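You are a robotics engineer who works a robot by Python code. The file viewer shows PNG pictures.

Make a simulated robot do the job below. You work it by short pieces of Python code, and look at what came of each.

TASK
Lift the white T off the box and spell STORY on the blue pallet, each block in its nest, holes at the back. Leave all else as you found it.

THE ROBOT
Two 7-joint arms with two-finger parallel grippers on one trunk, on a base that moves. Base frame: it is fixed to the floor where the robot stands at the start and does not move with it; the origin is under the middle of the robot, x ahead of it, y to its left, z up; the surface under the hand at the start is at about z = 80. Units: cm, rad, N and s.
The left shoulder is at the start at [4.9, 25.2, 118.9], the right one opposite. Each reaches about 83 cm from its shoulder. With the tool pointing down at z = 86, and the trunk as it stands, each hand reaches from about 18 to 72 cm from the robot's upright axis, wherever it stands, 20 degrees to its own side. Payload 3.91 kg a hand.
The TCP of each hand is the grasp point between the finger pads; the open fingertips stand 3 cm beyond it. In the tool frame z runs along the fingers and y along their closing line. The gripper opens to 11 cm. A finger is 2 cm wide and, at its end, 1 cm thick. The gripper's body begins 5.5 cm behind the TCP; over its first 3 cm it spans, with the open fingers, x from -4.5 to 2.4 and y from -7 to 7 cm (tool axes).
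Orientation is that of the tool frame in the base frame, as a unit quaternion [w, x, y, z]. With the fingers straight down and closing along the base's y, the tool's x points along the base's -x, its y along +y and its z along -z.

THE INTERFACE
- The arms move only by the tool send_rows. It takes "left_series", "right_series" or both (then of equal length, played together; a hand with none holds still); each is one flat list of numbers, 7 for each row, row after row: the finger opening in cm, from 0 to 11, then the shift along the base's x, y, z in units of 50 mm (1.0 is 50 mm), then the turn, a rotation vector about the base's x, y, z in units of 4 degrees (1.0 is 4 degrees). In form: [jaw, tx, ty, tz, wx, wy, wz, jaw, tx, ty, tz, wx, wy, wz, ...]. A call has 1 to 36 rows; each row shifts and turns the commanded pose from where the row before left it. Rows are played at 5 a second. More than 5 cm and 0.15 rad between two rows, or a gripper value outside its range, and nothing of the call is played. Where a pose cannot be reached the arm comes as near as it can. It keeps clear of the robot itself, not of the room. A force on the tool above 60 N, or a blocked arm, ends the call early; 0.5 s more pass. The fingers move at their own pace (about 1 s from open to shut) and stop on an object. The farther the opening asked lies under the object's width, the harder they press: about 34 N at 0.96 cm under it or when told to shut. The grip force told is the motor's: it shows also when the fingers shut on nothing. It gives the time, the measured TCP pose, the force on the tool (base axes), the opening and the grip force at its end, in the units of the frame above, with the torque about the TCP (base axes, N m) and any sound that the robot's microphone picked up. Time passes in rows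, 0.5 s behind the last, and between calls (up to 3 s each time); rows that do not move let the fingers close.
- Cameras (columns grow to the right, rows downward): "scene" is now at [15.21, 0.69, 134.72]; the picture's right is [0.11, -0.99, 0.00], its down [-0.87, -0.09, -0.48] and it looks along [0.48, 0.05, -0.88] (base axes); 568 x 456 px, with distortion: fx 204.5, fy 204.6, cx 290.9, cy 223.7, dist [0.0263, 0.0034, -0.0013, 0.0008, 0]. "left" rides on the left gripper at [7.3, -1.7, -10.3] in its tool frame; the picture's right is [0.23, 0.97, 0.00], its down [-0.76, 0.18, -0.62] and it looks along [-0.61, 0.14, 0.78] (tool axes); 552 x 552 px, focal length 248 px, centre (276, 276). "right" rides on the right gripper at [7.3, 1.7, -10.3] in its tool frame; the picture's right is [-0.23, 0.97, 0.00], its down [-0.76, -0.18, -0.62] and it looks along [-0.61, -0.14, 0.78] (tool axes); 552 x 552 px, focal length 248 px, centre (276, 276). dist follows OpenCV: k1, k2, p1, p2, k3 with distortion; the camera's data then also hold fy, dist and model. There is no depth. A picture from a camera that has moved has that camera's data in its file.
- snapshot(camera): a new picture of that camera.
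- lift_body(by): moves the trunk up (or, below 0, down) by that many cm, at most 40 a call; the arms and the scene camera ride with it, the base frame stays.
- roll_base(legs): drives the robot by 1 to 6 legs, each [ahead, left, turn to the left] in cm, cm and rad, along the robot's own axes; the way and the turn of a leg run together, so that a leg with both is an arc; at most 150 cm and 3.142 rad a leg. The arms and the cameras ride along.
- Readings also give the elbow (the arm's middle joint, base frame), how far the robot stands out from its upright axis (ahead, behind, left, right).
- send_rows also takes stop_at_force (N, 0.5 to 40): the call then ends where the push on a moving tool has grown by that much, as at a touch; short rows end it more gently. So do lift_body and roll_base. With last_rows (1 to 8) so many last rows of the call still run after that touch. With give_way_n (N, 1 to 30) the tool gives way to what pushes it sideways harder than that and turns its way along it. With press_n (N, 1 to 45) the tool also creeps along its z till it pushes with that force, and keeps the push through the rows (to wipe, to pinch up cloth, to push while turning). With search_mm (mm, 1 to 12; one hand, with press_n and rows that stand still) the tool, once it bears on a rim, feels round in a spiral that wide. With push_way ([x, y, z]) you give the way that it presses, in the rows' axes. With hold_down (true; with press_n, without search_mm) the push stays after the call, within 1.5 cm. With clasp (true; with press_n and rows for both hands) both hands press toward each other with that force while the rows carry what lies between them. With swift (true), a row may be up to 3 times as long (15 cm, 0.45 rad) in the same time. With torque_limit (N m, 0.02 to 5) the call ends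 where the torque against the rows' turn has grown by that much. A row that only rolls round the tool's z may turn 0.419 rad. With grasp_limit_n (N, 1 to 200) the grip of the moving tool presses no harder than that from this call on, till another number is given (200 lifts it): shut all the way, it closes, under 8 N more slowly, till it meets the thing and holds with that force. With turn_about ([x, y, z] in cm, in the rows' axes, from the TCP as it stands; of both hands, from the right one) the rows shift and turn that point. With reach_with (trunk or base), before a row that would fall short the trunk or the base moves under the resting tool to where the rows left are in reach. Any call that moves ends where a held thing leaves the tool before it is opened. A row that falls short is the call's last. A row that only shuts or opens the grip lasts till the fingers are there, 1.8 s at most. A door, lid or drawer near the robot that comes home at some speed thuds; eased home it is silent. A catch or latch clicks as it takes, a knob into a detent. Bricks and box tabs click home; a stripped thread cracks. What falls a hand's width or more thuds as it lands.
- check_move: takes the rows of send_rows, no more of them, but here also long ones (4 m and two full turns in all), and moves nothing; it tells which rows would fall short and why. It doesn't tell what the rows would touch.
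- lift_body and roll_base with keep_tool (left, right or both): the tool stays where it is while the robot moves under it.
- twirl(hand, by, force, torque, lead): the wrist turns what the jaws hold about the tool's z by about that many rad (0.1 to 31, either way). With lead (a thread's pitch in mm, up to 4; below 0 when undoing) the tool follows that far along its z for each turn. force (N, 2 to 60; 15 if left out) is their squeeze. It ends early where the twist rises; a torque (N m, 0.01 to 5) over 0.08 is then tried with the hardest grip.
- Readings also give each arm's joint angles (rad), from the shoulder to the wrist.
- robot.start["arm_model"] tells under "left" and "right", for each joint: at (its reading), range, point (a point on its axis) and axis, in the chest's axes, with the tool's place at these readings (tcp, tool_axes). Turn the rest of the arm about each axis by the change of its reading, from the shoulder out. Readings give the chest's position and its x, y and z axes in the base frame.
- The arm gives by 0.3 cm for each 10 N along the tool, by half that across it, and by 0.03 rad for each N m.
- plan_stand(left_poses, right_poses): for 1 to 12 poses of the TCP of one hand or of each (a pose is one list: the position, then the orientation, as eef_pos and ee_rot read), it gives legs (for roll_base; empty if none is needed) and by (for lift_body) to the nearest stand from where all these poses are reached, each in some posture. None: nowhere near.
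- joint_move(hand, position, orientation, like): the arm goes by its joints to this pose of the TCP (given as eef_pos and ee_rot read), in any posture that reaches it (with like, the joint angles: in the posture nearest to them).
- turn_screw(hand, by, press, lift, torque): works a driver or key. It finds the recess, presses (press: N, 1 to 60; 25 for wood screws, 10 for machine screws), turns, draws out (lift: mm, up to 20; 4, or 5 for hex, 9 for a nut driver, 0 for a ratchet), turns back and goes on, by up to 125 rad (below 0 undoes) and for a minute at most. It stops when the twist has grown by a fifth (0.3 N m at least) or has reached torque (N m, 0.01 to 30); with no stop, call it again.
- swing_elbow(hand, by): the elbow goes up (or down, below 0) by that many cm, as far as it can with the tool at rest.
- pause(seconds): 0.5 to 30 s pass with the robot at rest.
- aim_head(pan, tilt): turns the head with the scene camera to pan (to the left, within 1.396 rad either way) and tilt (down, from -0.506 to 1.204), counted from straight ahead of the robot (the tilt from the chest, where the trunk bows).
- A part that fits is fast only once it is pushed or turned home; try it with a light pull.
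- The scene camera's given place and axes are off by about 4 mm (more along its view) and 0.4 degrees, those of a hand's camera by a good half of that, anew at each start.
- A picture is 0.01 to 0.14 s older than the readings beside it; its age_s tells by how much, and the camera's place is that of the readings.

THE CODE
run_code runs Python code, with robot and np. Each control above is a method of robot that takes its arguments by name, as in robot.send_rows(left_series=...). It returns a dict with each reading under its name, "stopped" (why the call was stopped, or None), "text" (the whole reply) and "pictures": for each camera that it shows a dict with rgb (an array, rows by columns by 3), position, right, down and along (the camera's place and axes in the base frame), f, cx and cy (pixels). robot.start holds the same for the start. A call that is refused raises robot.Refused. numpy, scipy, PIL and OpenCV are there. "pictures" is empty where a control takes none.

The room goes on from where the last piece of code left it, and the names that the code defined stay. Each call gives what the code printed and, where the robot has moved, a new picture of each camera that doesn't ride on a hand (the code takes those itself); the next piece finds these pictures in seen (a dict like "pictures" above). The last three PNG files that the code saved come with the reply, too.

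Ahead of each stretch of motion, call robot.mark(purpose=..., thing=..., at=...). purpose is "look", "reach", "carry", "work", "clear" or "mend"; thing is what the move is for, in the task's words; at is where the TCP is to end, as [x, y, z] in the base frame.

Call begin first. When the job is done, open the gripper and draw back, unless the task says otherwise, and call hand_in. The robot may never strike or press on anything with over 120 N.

Request:
begin()

```text
The code runs in /workdir/runs/start0.
time: 0.0
left_eef_pos: [51.04, 31.98, 104.33]
left_ee_rot: [0.0, 0.0, 1.0, 0.0]
left_wrist_force: [-0.1, -0.1, 0.1]
left_moment: [-0.03, 0.0, -0.02]
left_opening: 10.99
left_finger_force: 0.1
left_joint angles: [1.527, 0.824, -0.838, 1.693, 1.323, -2.011, 0.71]
left_elbow: [27.75, 48.15, 111.02]
right_eef_pos: [53.53, -14.65, 94.0]
right_ee_rot: [0.002, 0.0, 1.0, 0.0]
right_wrist_force: [0.2, -0.2, -0.6]
right_moment: [0.03, 0.03, 0.0]
right_opening: 11.01
right_finger_force: 0.0
right_joint angles: [1.342, 0.358, -0.841, 1.55, 0.948, -1.974, 0.85]
right_elbow: [32.33, -34.93, 102.69]
trunk travel left (down, up): [-44.7, 6.8]
robot x, y, heading: [0.12, -0.03, 0.003]
stands out: [58.6, 28.0, 56.2, 42.6]
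chest position: [2.95, 0.06, 119.59]
chest axes: [[0.9329, 0.0, -0.36], [0.0, 1.0, 0.0], [0.36, 0.0, 0.9329]]
head pan, tilt: [0.106, 1.066]
at 0 s; pictures: scene
```

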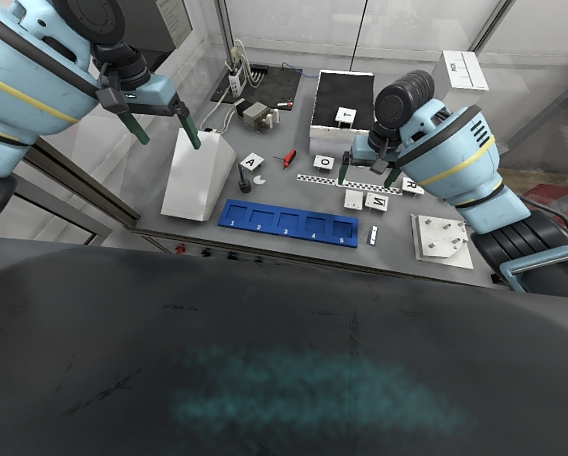

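```python
from PIL import Image
import cv2
print(robot.start.keys())
def snap(c):
    r=robot.snapshot(camera=c); return r['pictures'][c]
def save(p,name,box=None,s=1):
    im=Image.fromarray(p['rgb'])
    if box: im=im.crop(box)
    im=im.resize((int(im.width*s),int(im.height*s)),Image.LANCZOS); im.save(name)
S0=snap('scene');L0=snap('left');R0=snap('right')
print({k:v for k,v in S0.items() if k!='rgb'})
print({k:v for k,v in R0.items() if k!='rgb'})
save(S0,'s.png',(190,50,490,290),4);save(L0,'l.png',s=2);save(R0,'r.png',s=2)
```

```text
dict_keys(['stopped', 'text', 'time', 'left_eef_pos', 'left_ee_rot', 'left_wrist_force', 'left_moment', 'left_opening', 'left_finger_force', 'left_joint angles', 'left_elbow', 'right_eef_pos', 'right_ee_rot', 'right_wrist_force', 'right_moment', 'right_opening', 'right_finger_force', 'right_joint angles', 'right_elbow', 'trunk travel left (down, up)', 'robot x, y, heading', 'stands out', 'chest position', 'chest axes', 'head pan, tilt', 'pictures', 'arm_model'])
{'position': array([ 15.21,   0.69, 134.72]), 'right': array([ 0.1056, -0.9944,  0.    ]), 'down': array([-0.8709, -0.0924, -0.4827]), 'along': array([ 0.48  ,  0.0509, -0.8758]), 'f': 204.5, 'cx': 290.9, 'cy': 223.7, 'fy': 204.6, 'dist': array([ 0.0263,  0.0034, -0.0013,  0.0008,  0.    ]), 'model': 'radial', 'age_s': 0.036}
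{'position': array([ 46.01, -12.96, 104.27]), 'right': array([ 2.268e-01,  9.739e-01, -1.000e-04]), 'down': array([ 0.7604, -0.177 ,  0.6249]), 'along': array([ 0.6086, -0.1418, -0.7807]), 'f': 247.8, 'cx': 276.0, 'cy': 276.0, 'age_s': 0.048}
at 0 s; pictures: s.png, l.png, r.png
```

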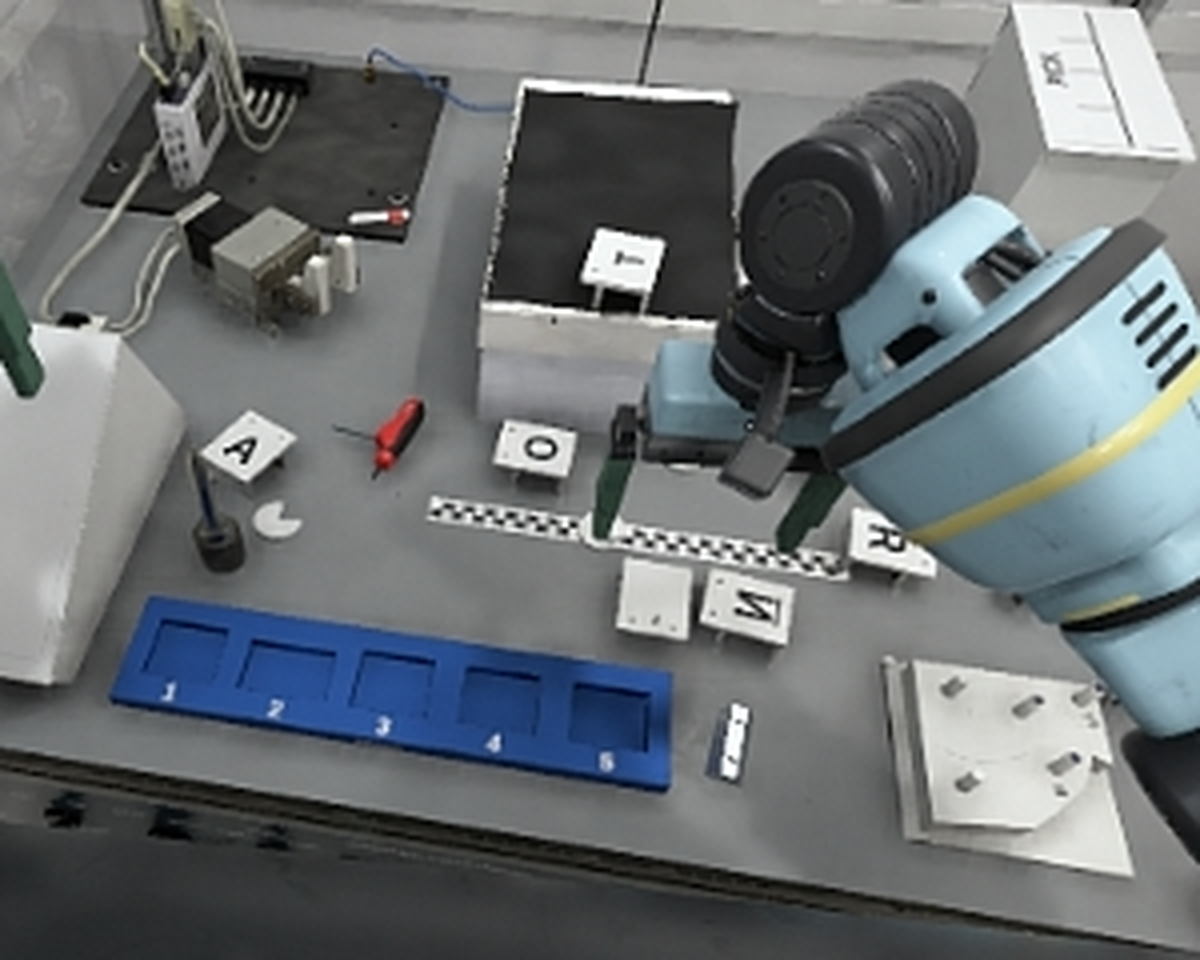

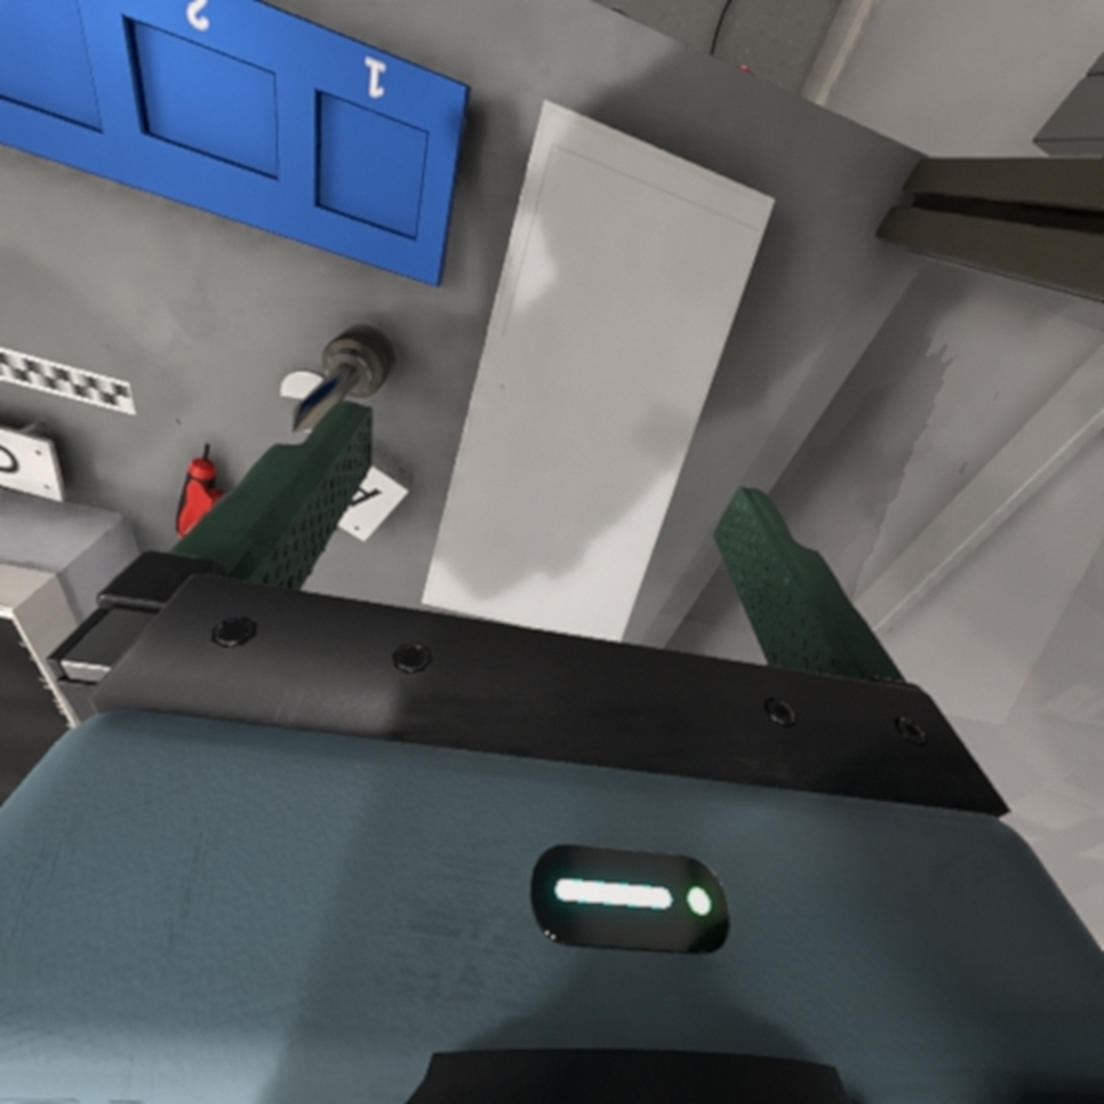

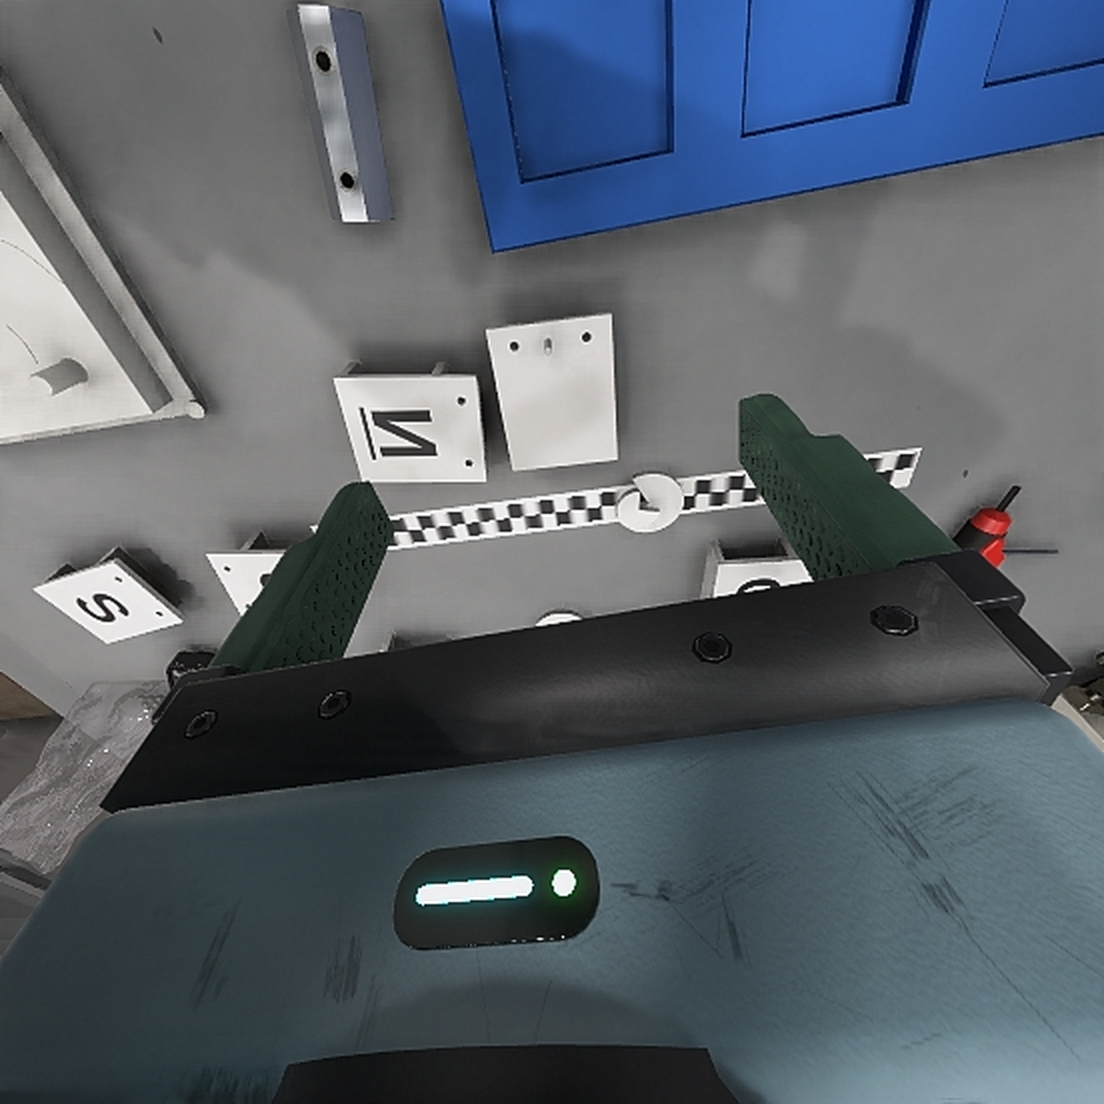

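```python
def avg(c,n=6):
    ps=[snap(c) for _ in range(n)]
    p=dict(ps[0]); p['rgb']=np.mean([q['rgb'].astype(float) for q in ps],0).round().astype(np.uint8); return p
S0=avg('scene');R0=avg('right');L0=avg('left')
def ray(p,u,v):
    if 'dist' in p:
        K=np.array([[p['f'],0,p['cx']],[0,p.get('fy',p['f']),p['cy']],[0,0,1]])
        x,y=cv2.undistortPoints(np.array([[[u,v]]],float),K,np.array(p['dist']))[0,0]
    else: x,y=(u-p['cx'])/p['f'],(v-p['cy'])/p['f']
    d=x*p['right']+y*p['down']+p['along']; return np.array(p['position']),d/np.linalg.norm(d)
def onz(p,u,v,z):
    o,d=ray(p,u,v); return o+d*(z-o[2])/d[2]
def proj(p,P):
    P=np.atleast_2d(np.array(P,float))-p['position']
    c=np.stack([P@p['right'],P@p['down'],P@p['along']],-1)
    x=c[:,0]/c[:,2];y=c[:,1]/c[:,2]
    if 'dist' in p:
        k1,k2,p1,p2,k3=p['dist'];r2=x*x+y*y;g=1+k1*r2+k2*r2**2+k3*r2**3
        x,y=x*g+2*p1*x*y+p2*(r2+2*x*x),y*g+p1*(r2+2*y*y)+2*p2*x*y
    return np.stack([x*p['f']+p['cx'],y*p.get('fy',p['f'])+p['cy']],-1)
def tri(*obs):
    A=np.zeros((3,3));b=np.zeros(3);rs=[]
    for p,u,v in obs:
        o,d=ray(p,u,v);M=np.eye(3)-np.outer(d,d);A+=M;b+=M@o;rs.append((o,M))
    X=np.linalg.solve(A,b);return X.round(2),[round(float(np.linalg.norm(M@(X-o))),2) for o,M in rs]
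save(S0,'s.png',(290,90,430,230),8)
save(R0,'r.png',(0,140,330,340),4)
save(S0,'s2.png',(205,135,385,255),7)
```

```text
at 0 s; pictures: s.png, r.png, s2.png
```

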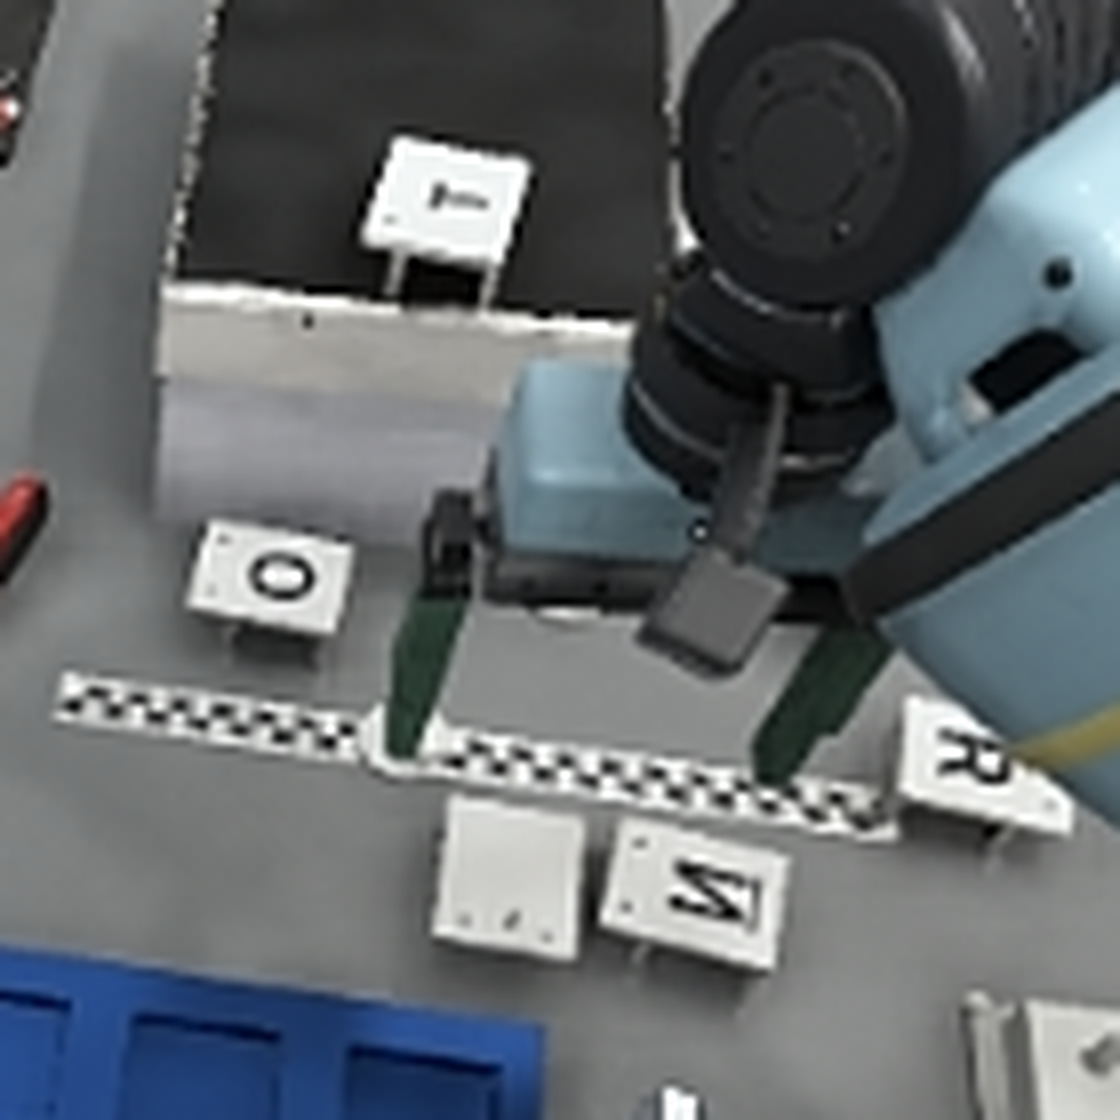

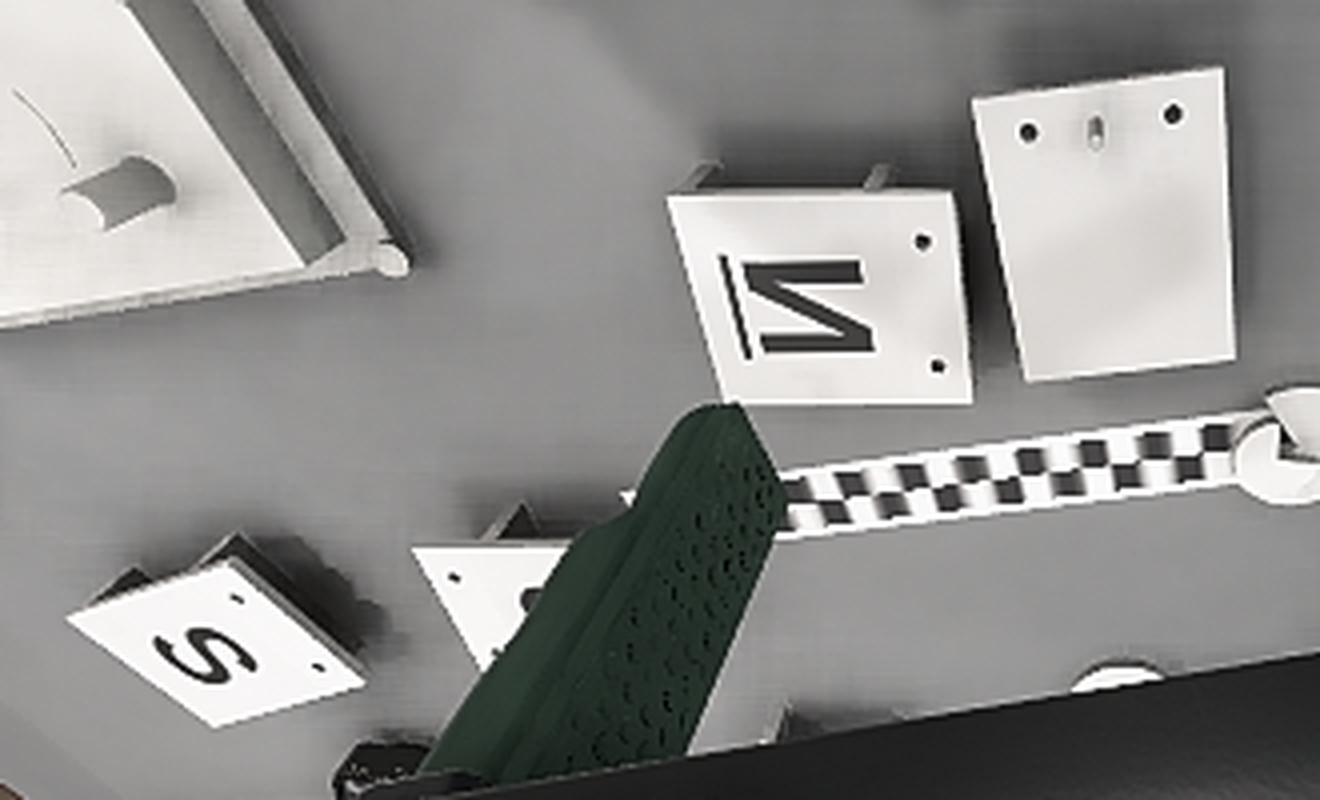

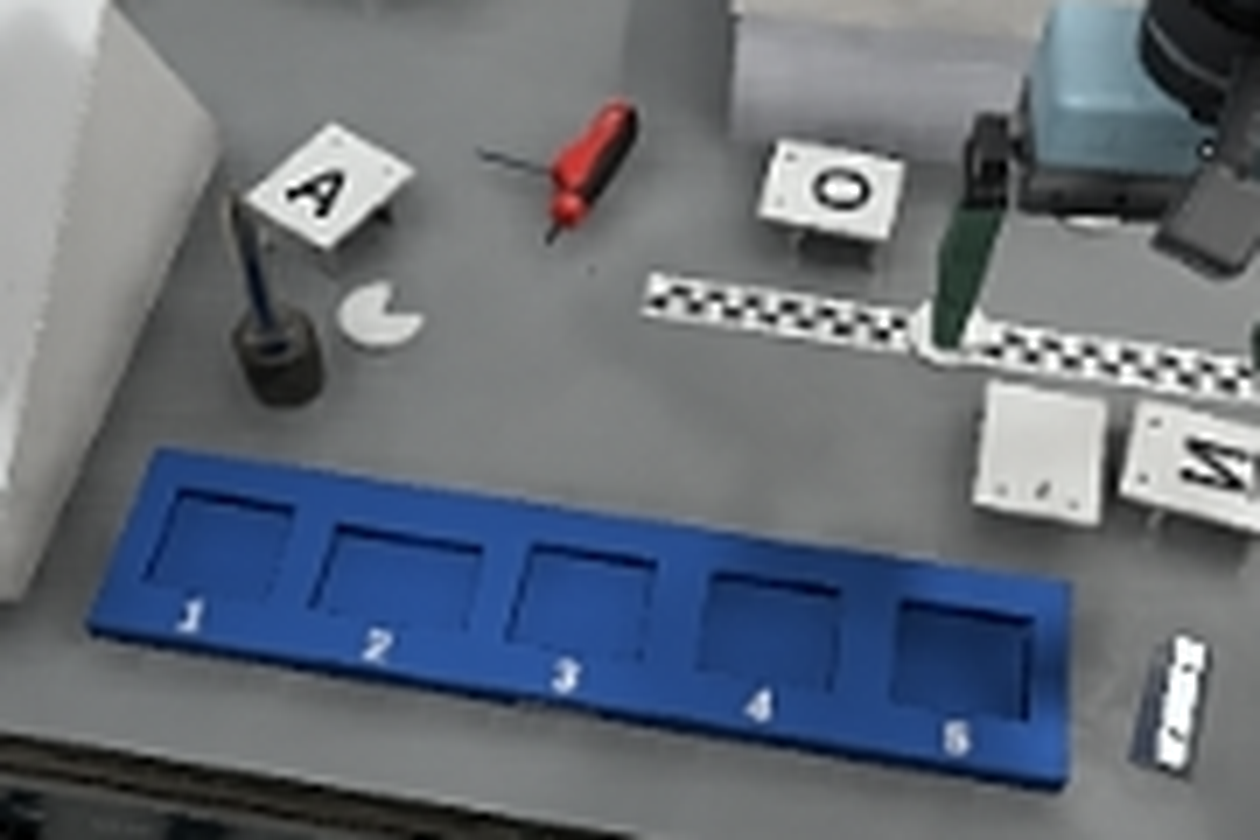

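```python
sa=lambda X,Y:(S0,290+X/8-.5,90+Y/8-.5)
sb=lambda X,Y:(S0,205+X/7-.5,135+Y/7-.5)
ra=lambda X,Y:(R0,X/4-.5,140+Y/4-.5)
r2=lambda X,Y:(R0,X/2-.5,Y/2-.5)
l2=lambda X,Y:(L0,X/2-.5,Y/2-.5)
print('blank')
for a,b in [((452,795),(1236,357)),((585,815),(1027,381)),((578,960),(973,100)),((432,935),(1223,68))]: print(tri(sa(*a),ra(*b)))
print('N')
for a,b in [((622,820),(972,402)),((790,855),(724,402)),((773,970),(667,197)),((600,925),(952,192))]: print(tri(sa(*a),ra(*b)))
print('pallet')
print(tri(sb(1070,582),r2(493,251)))
print(tri(sb(1033,617),r2(522,182)),tri(sb(898,597),r2(674,152)),tri(sb(842,588),r2(743,136)),tri(sb(710,570),r2(909,103)))
print(tri(sb(157,448),l2(439,285)),tri(sb(88,622),l2(468,87)),tri(sb(178,489),l2(417,239)),tri(sb(297,503),l2(315,205)),tri(sb(338,522),l2(277,180)),tri(sb(484,543),l2(141,133)))
print('ruler',tri(sb(650,272),r2(913,485)),tri(sb(640,314),r2(921,447)),tri(sb(650,272),l2(136,414)))
print('O',tri(sa(187,607),l2(51,439)),tri(sa(210,520),l2(64,501)), tri(sa(335,635),r2(720,564)))
print('S',[onz(*ra(*c),83).round(2) for c in [(67,617),(228,562),(365,685),(216,727)]])
print('O',[onz(*sa(*c),83).round(2) for c in [(210,520),(357,540),(335,635),(187,607)]])
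print('R',[onz(*sa(*c),83).round(2) for c in [(905,697),(897,800),(1072,835)]])
print('box bottom',onz(*sa(155,515),80))
for z in [88,90,92,94,96]: print(z,onz(*sa(163,287),z).round(1),[onz(*sa(*c),z+3).round(1) for c in [(395,136),(532,158),(505,265),(360,243)]])
```

```text
blank
(array([ 57.73, -12.41,  83.1 ]), [0.13, 0.13])
(array([ 56.77, -17.29,  83.82]), [0.07, 0.07])
(array([ 50.78, -16.9 ,  82.74]), [0.04, 0.04])
(array([ 51.5 , -11.69,  82.43]), [0.11, 0.11])
N
(array([ 57.56, -19.05,  82.74]), [0.03, 0.03])
(array([ 55.89, -24.85,  83.43]), [0.12, 0.12])
(array([ 51.27, -24.18,  82.41]), [0.06, 0.06])
(array([ 52.51, -17.89,  82.67]), [0.01, 0.01])
pallet
(array([ 48.3 , -15.83,  81.87]), [0.06, 0.06])
(array([ 46.47, -14.2 ,  81.77]), [0.03, 0.03]) (array([46.93, -8.64, 81.56]), [0.11, 0.11]) (array([47.05, -6.25, 81.63]), [0.13, 0.13]) (array([47.5 , -0.58, 81.3 ]), [0.17, 0.17])
(array([51.05, 24.95, 81.68]), [0.15, 0.15]) (array([42.01, 25.58, 81.64]), [0.12, 0.12]) (array([49.01, 23.51, 81.6 ]), [0.16, 0.16]) (array([48.67, 18.03, 81.82]), [0.19, 0.19]) (array([48.  , 16.07, 81.65]), [0.17, 0.17]) (array([47.57,  9.53, 81.67]), [0.18, 0.18])
ruler (array([65.04,  3.67, 80.13]), [0.31, 0.31]) (array([62.91,  3.95, 79.53]), [0.24, 0.24]) (array([65.06,  3.81, 80.15]), [0.29, 0.29])
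O (array([67.45, -1.32, 81.99]), [0.35, 0.35]) (array([72.79, -2.08, 82.15]), [0.23, 0.23]) (array([66.19, -7.73, 82.5 ]), [0.19, 0.19])
S [array([ 58.3 , -46.93,  83.  ]), array([ 57.6 , -40.77,  83.  ]), array([ 62.76, -40.42,  83.  ]), array([ 63.36, -46.42,  83.  ])]
O [array([72.19, -2.08, 83.  ]), array([71.61, -8.52, 83.  ]), array([65.97, -7.65, 83.  ]), array([66.92, -1.36, 83.  ])]
R [array([ 64.82, -30.72,  83.  ]), array([ 59.41, -29.63,  83.  ]), array([ 58.32, -35.97,  83.  ])]
box bottom [75.55572266  0.33264996 80.        ]
88 [80.7  0.9 88. ] [array([87.5, -8.5, 91. ]), array([ 86.5, -14.4,  91. ]), array([ 79.2, -13. ,  91. ]), array([80.1, -7.1, 91. ])]
90 [77.9  0.9 90. ] [array([84.2, -8.1, 93. ]), array([ 83.2, -13.7,  93. ]), array([ 76.3, -12.4,  93. ]), array([77.1, -6.7, 93. ])]
92 [75.1  0.9 92. ] [array([80.9, -7.7, 95. ]), array([ 80., -13.,  95.]), array([ 73.3, -11.8,  95. ]), array([74.1, -6.4, 95. ])]
94 [72.3  0.9 94. ] [array([77.6, -7.3, 97. ]), array([ 76.7, -12.3,  97. ]), array([ 70.4, -11.1,  97. ]), array([71.2, -6. , 97. ])]
96 [69.5  0.9 96. ] [array([74.3, -6.8, 99. ]), array([ 73.4, -11.6,  99. ]), array([ 67.5, -10.5,  99. ]), array([68.2, -5.7, 99. ])]
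at 0 s; pictures: none, as the robot has not moved
```

```python
save(S0,'s.png',(0,0,568,310),2.6)
def ortho(p,z,x0,x1,y0,y1,s=30,grid=1,name=None):
    # picture: up=+x, left=+y
    H=int((x1-x0)*s);W=int((y1-y0)*s)
    xs=x1-(np.arange(H)+.5)/s; ys=y1-(np.arange(W)+.5)/s
    X,Y=np.meshgrid(xs,ys,indexing='ij')
    uv=proj(p,np.stack([X.ravel(),Y.ravel(),np.full(X.size,z)],1)).reshape(H,W,2).astype(np.float32)
    im=cv2.remap(p['rgb'],uv[...,0],uv[...,1],cv2.INTER_CUBIC)
    if grid:
        for x in range(int(np.ceil(x0)),int(x1)+1):
            if x%grid==0:
                r=int((x1-x)*s);cv2.line(im,(0,r),(8,r),(255,0,0),1);cv2.putText(im,str(x),(10,r+4),0,.4,(255,255,0),1)
        for y in range(int(np.ceil(y0)),int(y1)+1):
            if y%grid==0:
                c=int((y1-y)*s);cv2.line(im,(c,0),(c,8),(255,0,0),1);cv2.putText(im,str(y),(c-10,20),0,.4,(255,255,0),1)
    if name: Image.fromarray(im).save(name)
    return im
a=ortho(S0,81.6,36,54,-20,28,28,2);b=ortho(L0,81.6,36,54,-20,28,28,2);c=ortho(R0,81.6,36,54,-20,28,28,2)
Image.fromarray(np.vstack([a,b,c])).save('o.png')
ortho(S0,80,25,95,-65,55,11,10,'o2.png')
print(robot.start['arm_model']['right'])
```

```text
{'at': [1.34146, 0.35779, -0.84125, 1.54968, 0.94771, -1.97397, 0.84928], 'range': [[-1.15192, 2.96706], [-0.40143, 2.56563], [-2.56563, 2.56563], [0.03491, 2.51327], [-2.86234, 2.86234], [-2.00713, 2.00713], [-3.00197, 3.00197]], 'point': [[2.0, -18.2, 0.0], [2.0, -25.2, 0.0], [11.11, -28.7, -2.13], [33.57, -34.76, -5.32], [40.46, -29.06, -0.24], [49.33, -14.63, 11.98], [51.32, -14.64, 6.86]], 'axis': [[0.0, -1.0, 0.0], [-0.2273, 0.0, -0.9738], [0.9122, -0.3502, -0.2129], [-0.0579, -0.6244, 0.779], [0.4248, 0.6907, 0.5852], [0.7, -0.6605, 0.2716], [0.3614, -0.0004, -0.9324]], 'slides': [False,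 False, False, False, False, False, False], 'tcp': [56.2, -14.64, -5.73], 'tool_axes': [[-0.9324, 0.0001, -0.3614], [0.0002, 1.0, -0.0004], [0.3614, -0.0004, -0.9324]]}
at 0 s; pictures: s.png, o.png, o2.png
```

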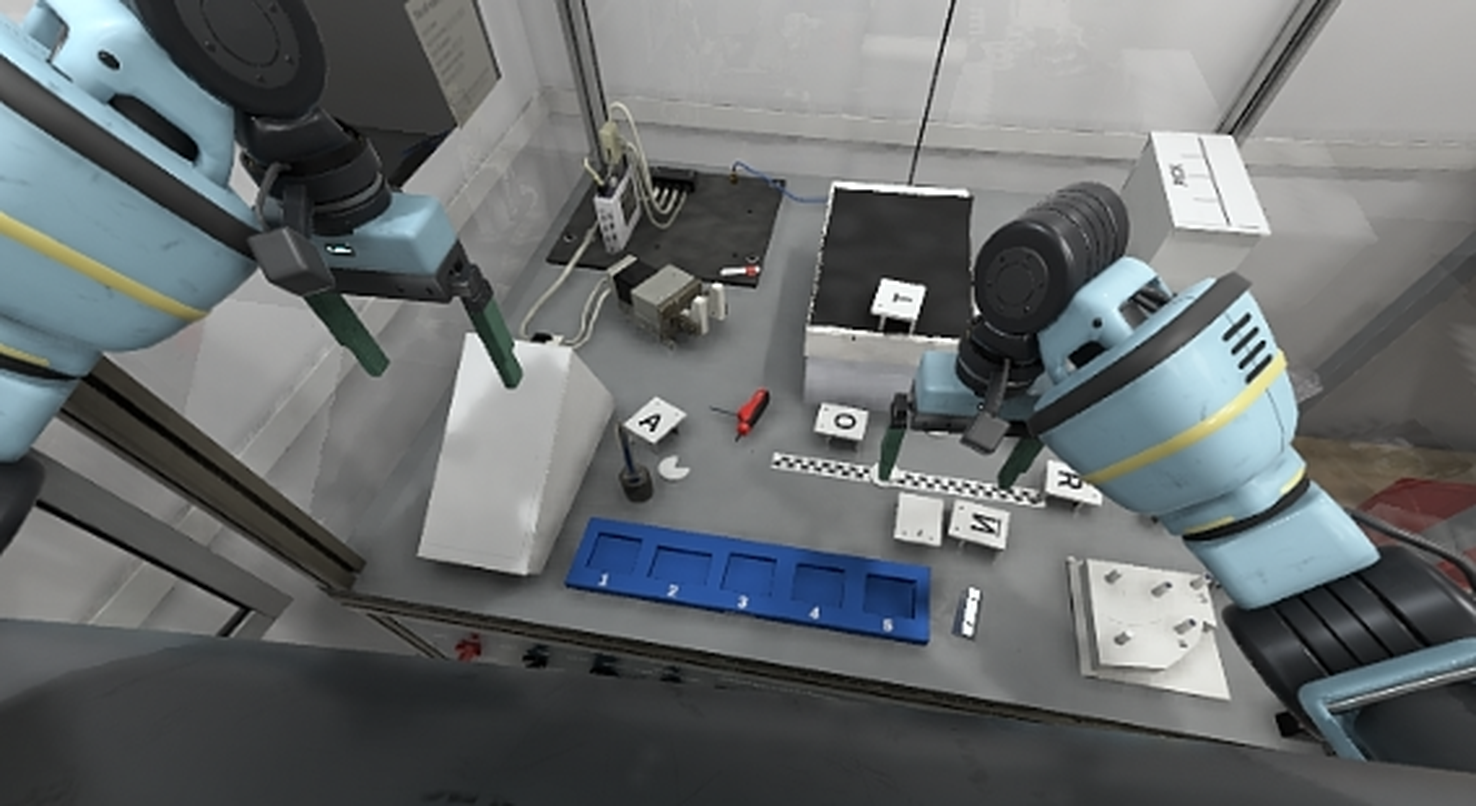

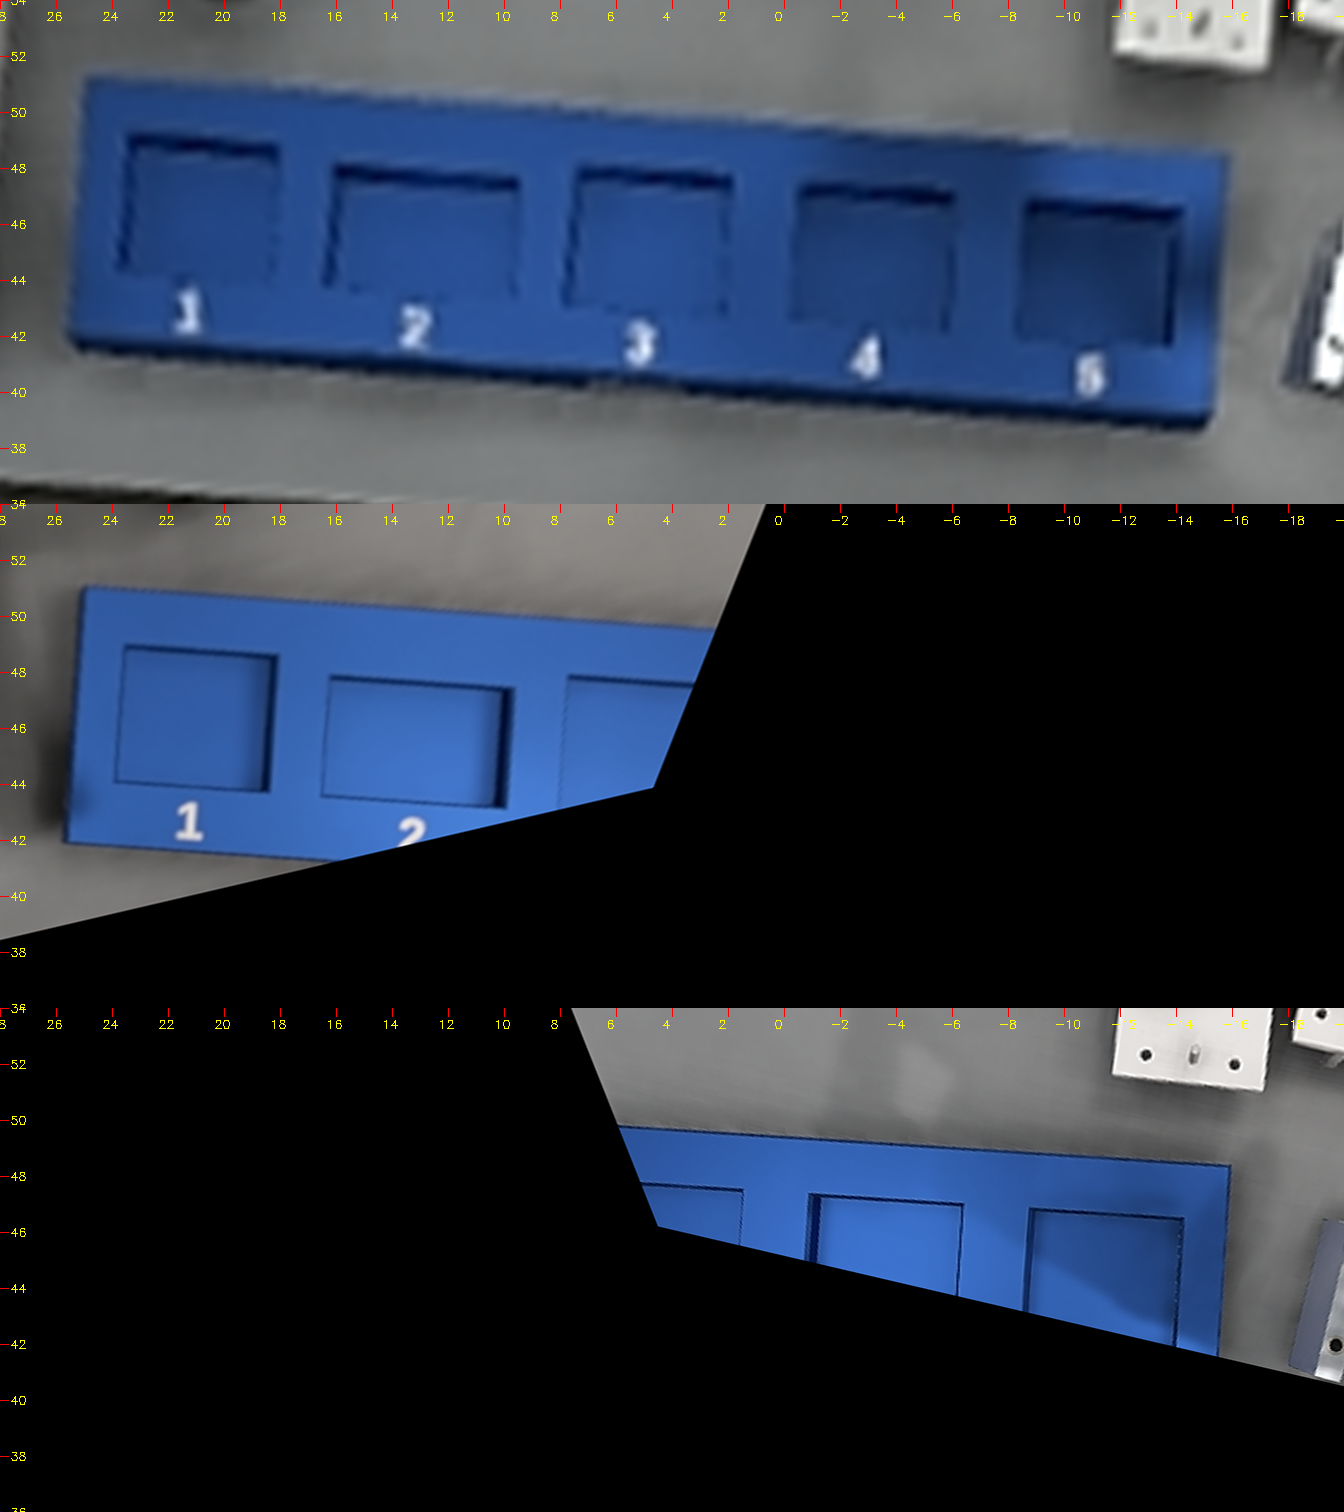

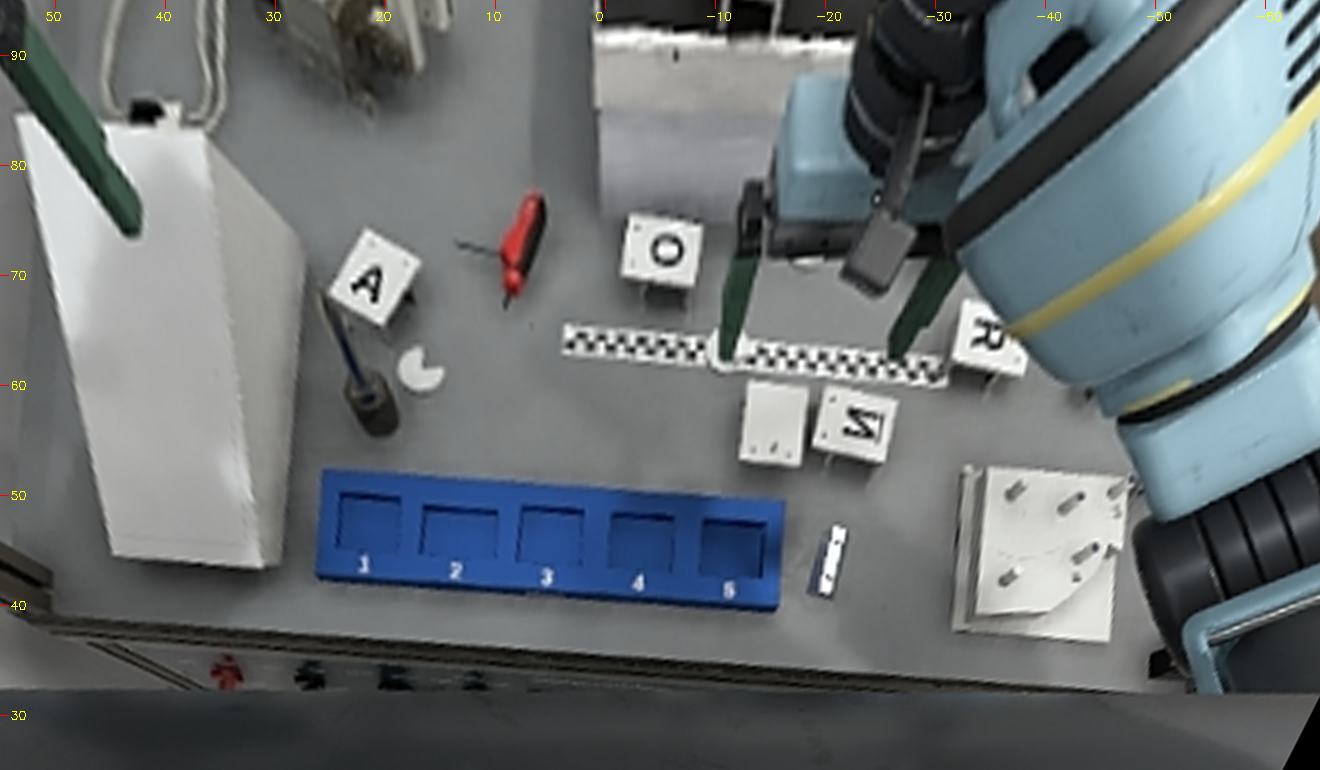

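```python
from scipy.spatial.transform import Rotation as Rot
RD=Rot.from_quat([0,1,0,0])
def ori(yaw): return Rot.from_euler('z',yaw,degrees=True)*RD
def q_of(R): x,y,z,w=R.as_quat(); return [w,x,y,z]
def R_of(q): return Rot.from_quat([q[1],q[2],q[3],q[0]])
st=robot.start
def pose(h='right'): return np.array(st[h+'_eef_pos'],float),R_of(st[h+'_ee_rot'])
def yaw_of(R):
    m=(R*RD.inv()).as_matrix(); return np.degrees(np.arctan2(m[1,0],m[0,0]))
def chk(wps,h='right'):
    p,R=pose(h);y=yaw_of(R);rows=[]
    for w in wps:
        P=np.array(w[:3],float);rows+=[8,*((P-p)/5),0,0,(w[3]-y)/4];p=P;y=w[3]
    r=robot.check_move(**{h+'_series':[float(v) for v in rows]});print(wps,'->',r['text'],'\n')
chk([(68,-10,104,-8),(77,-9.7,102,-8),(77,-9.7,96.5,-8)])
chk([(68,-10,104,40),(77,-9.7,102,82),(77,-9.7,96.5,82)])
chk([(69,-4.8,94,-7),(69,-4.8,84.5,-7)])
chk([(46,13,94,-4),(46,13,85.4,-4)])
chk([(46,13,94,-94),(46,13,85.4,-94)])
chk([(46.4,21,94,-4),(46.4,21,85.4,-4)])
chk([(45.4,4.6,94,-94),(45.4,4.6,85.4,-94)])
chk([(60.5,-43.6,94,95),(60.5,-43.6,84.5,95)])
print(robot.plan_stand(right_poses=[[77,-9.7,96.5]+q_of(ori(82)),[77,-9.7,102]+q_of(ori(82)),[69,-4.8,84.5]+q_of(ori(-7)),[46.4,21,85.4]+q_of(ori(-4)),[45.4,4.6,85.4]+q_of(ori(-94)),[60.5,-43.6,84.5]+q_of(ori(95))])['text'])
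```

```text
[(68, -10, 104, -8), (77, -9.7, 102, -8), (77, -9.7, 96.5, -8)] -> right hand would fall short: row 1, 2, 3 (row 1: the arm is stretched; short by 0.7 cm and 0.0 rad; no clear posture reaches the last pose from here; it does with the base 20.0 cm ahead and 0.0 to the left; with reach_with the robot looks for a place from which the rows are in reach) 

[(68, -10, 104, 40), (77, -9.7, 102, 82), (77, -9.7, 96.5, 82)] -> right hand would fall short: row 1, 2, 3 (row 1: the arm is stretched; short by 0.7 cm and 0.017 rad; no clear posture reaches the last pose from here; it does with the base 20.0 cm ahead and 0.0 to the left; with reach_with the robot looks for a place from which the rows are in reach) 

[(69, -4.8, 94, -7), (69, -4.8, 84.5, -7)] -> right hand would fall short: row 1, 2 (row 1: the arm is stretched; short by 3.3 cm and 0.017 rad; the last pose is in reach with the trunk moved by -15.0 cm; with reach_with the robot looks for a place from which the rows are in reach) 

[(46, 13, 94, -4), (46, 13, 85.4, -4)] -> every row is in reach 

[(46, 13, 94, -94), (46, 13, 85.4, -94)] -> every row is in reach 

[(46.4, 21, 94, -4), (46.4, 21, 85.4, -4)] -> right hand would fall short: row 1, 2 (row 1: the arm would meet the robot's body; short by 5.6 cm and 0.0 rad; no clear posture reaches the last pose from here; it does with the base 7.1 cm ahead and 7.1 to the left; it does with the tool turned by [0.524, -0.035, 0.0] rad about the base axes; with reach_with the robot looks for a place from which the rows are in reach) 

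[(45.4, 4.6, 94, -94), (45.4, 4.6, 85.4, -94)] -> every row is in reach 

[(60.5, -43.6, 94, 95), (60.5, -43.6, 84.5, 95)] -> every row is in reach 

legs: [[0.0, 0.0, 1.047]]
by: 0.0
at 0 s; pictures: scene
```

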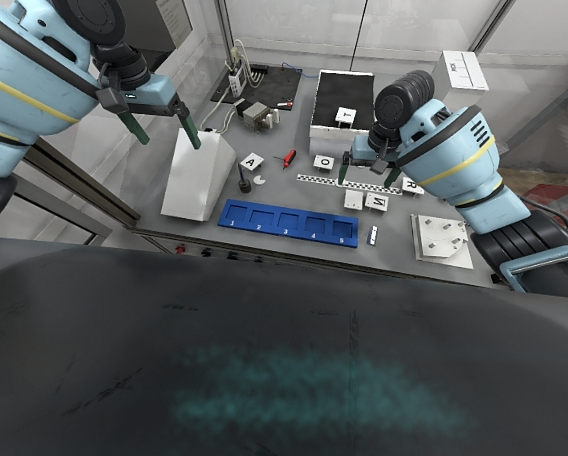

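```python
sc=lambda X,Y:(S0,X/2.6-.5,Y/2.6-.5)
print('left wall foot',onz(*l2(800,97),0),onz(*l2(843,0),0))
print('console',tri(sc(418,556),l2(774,200)),tri(sc(528,574),l2(546,100)),tri(sc(572,348),l2(423,602)))
print('left post',tri(sc(365,566),l2(878,235)),tri(sc(349,591),l2(921,158)))
print('right post',onz(*sc(1277,714),80),onz(*sc(1281,736),80))
print('upright tool',tri(sb(232,195),l2(297,428)))
print('red knob',tri(sc(468,652),l2(746,67)))
print('table right edge',onz(*r2(0,672),80),onz(*r2(60,715),80), onz(*r2(85,682),80))
save(S0,'s.png',(0,110,240,290),5)
save(S0,'s2.png',(400,120,568,310),6)
save(L0,'l.png',(280,0,552,200),4)
for P in [(38,24,104),(32,22,102),(30,25,100)]:
    chk([(*P,0)],'left')
def chk_stand(wps,dx,dy,th):
    Rz=Rot.from_euler('z',-th,degrees=True)
    chk([(*Rz.apply(np.array(w[:3])-[dx,dy,0]).round(1).tolist(),w[3]-th) for w in wps])
for w in [[(68,-10,104,-8),(77,-9.7,102,-8),(77,-9.7,96.5,-8)],[(69,-4.8,94,-7),(69,-4.8,84.5,-7)],[(46.4,21,94,-94),(46.4,21,85.4,-94)],[(45.4,4.6,94,-94),(45.4,4.6,85.4,-94)],[(44.8,-3.4,94,86),(44.8,-3.4,85.4,86)],[(44.2,-11.4,94,-94),(44.2,-11.4,85.4,-94)],[(60.5,-43.6,94,5),(60.5,-43.6,84.5,5)]]:
    chk_stand(w,0,10,30)
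```

```text
left wall foot [26.01435281 69.46642092  0.        ] [14.35469463 70.09179012  0.        ]
console (array([42.66, 41.79, 83.52]), [0.05, 0.05]) (array([41.75, 29.37, 83.14]), [0.19, 0.19]) (array([65.57, 27.45, 93.76]), [0.27, 0.27])
left post (array([42.64, 50.11, 79.86]), [0.16, 0.16]) (array([39.01, 49.88, 80.39]), [0.16, 0.16])
right post [ 35.65262966 -49.75039146  80.        ] [ 33.41618505 -49.33066116  80.        ]
upright tool (array([56.7 , 20.38, 91.91]), [0.14, 0.14])
red knob (array([36.51, 41.13, 69.66]), [0.46, 0.46])
table right edge [ 66.72239311 -61.88154729  80.        ] [ 72.60499901 -62.16438861  80.        ] [ 69.2747734  -56.45845654  80.        ]
[(38, 24, 104, 0)] -> every row is in reach 

[(32, 22, 102, 0)] -> every row is in reach 

[(30, 25, 100, 0)] -> left hand would fall short: row 1 (row 1: joint 4 at its end (1 is at the shoulder); short by 0.5 cm and 0.0 rad; the last pose is in reach with the trunk moved by 5.0 cm; with reach_with the robot looks for a place from which the rows are in reach) 

[(48.9, -51.3, 104.0, -38), (56.8, -55.6, 102.0, -38), (56.8, -55.6, 96.5, -38)] -> every row is in reach 

[(52.4, -47.3, 94.0, -37), (52.4, -47.3, 84.5, -37)] -> every row is in reach 

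[(45.7, -13.7, 94.0, -124), (45.7, -13.7, 85.4, -124)] -> right hand would fall short: row 1, 2 (row 1: joint 6, 7 at its end (1 is at the shoulder); short by 0.9 cm and 0.227 rad; another posture of the arm reaches the last pose; with reach_with the robot looks for a place from which the rows are in reach) 

[(36.6, -27.4, 94.0, -124), (36.6, -27.4, 85.4, -124)] -> right hand would fall short: row 1, 2 (row 1: joint 6, 7 at its end (1 is at the shoulder); short by 1.4 cm and 0.157 rad; another posture of the arm reaches the last pose; with reach_with the robot looks for a place from which the rows are in reach) 

[(32.1, -34.0, 94.0, 56), (32.1, -34.0, 85.4, 56)] -> every row is in reach 

[(27.6, -40.6, 94.0, -124), (27.6, -40.6, 85.4, -124)] -> every row is in reach 

[(25.6, -76.7, 94.0, -25), (25.6, -76.7, 84.5, -25)] -> every row is in reach
at 0 s; pictures: scene, s.png, s2.png, l.png
```

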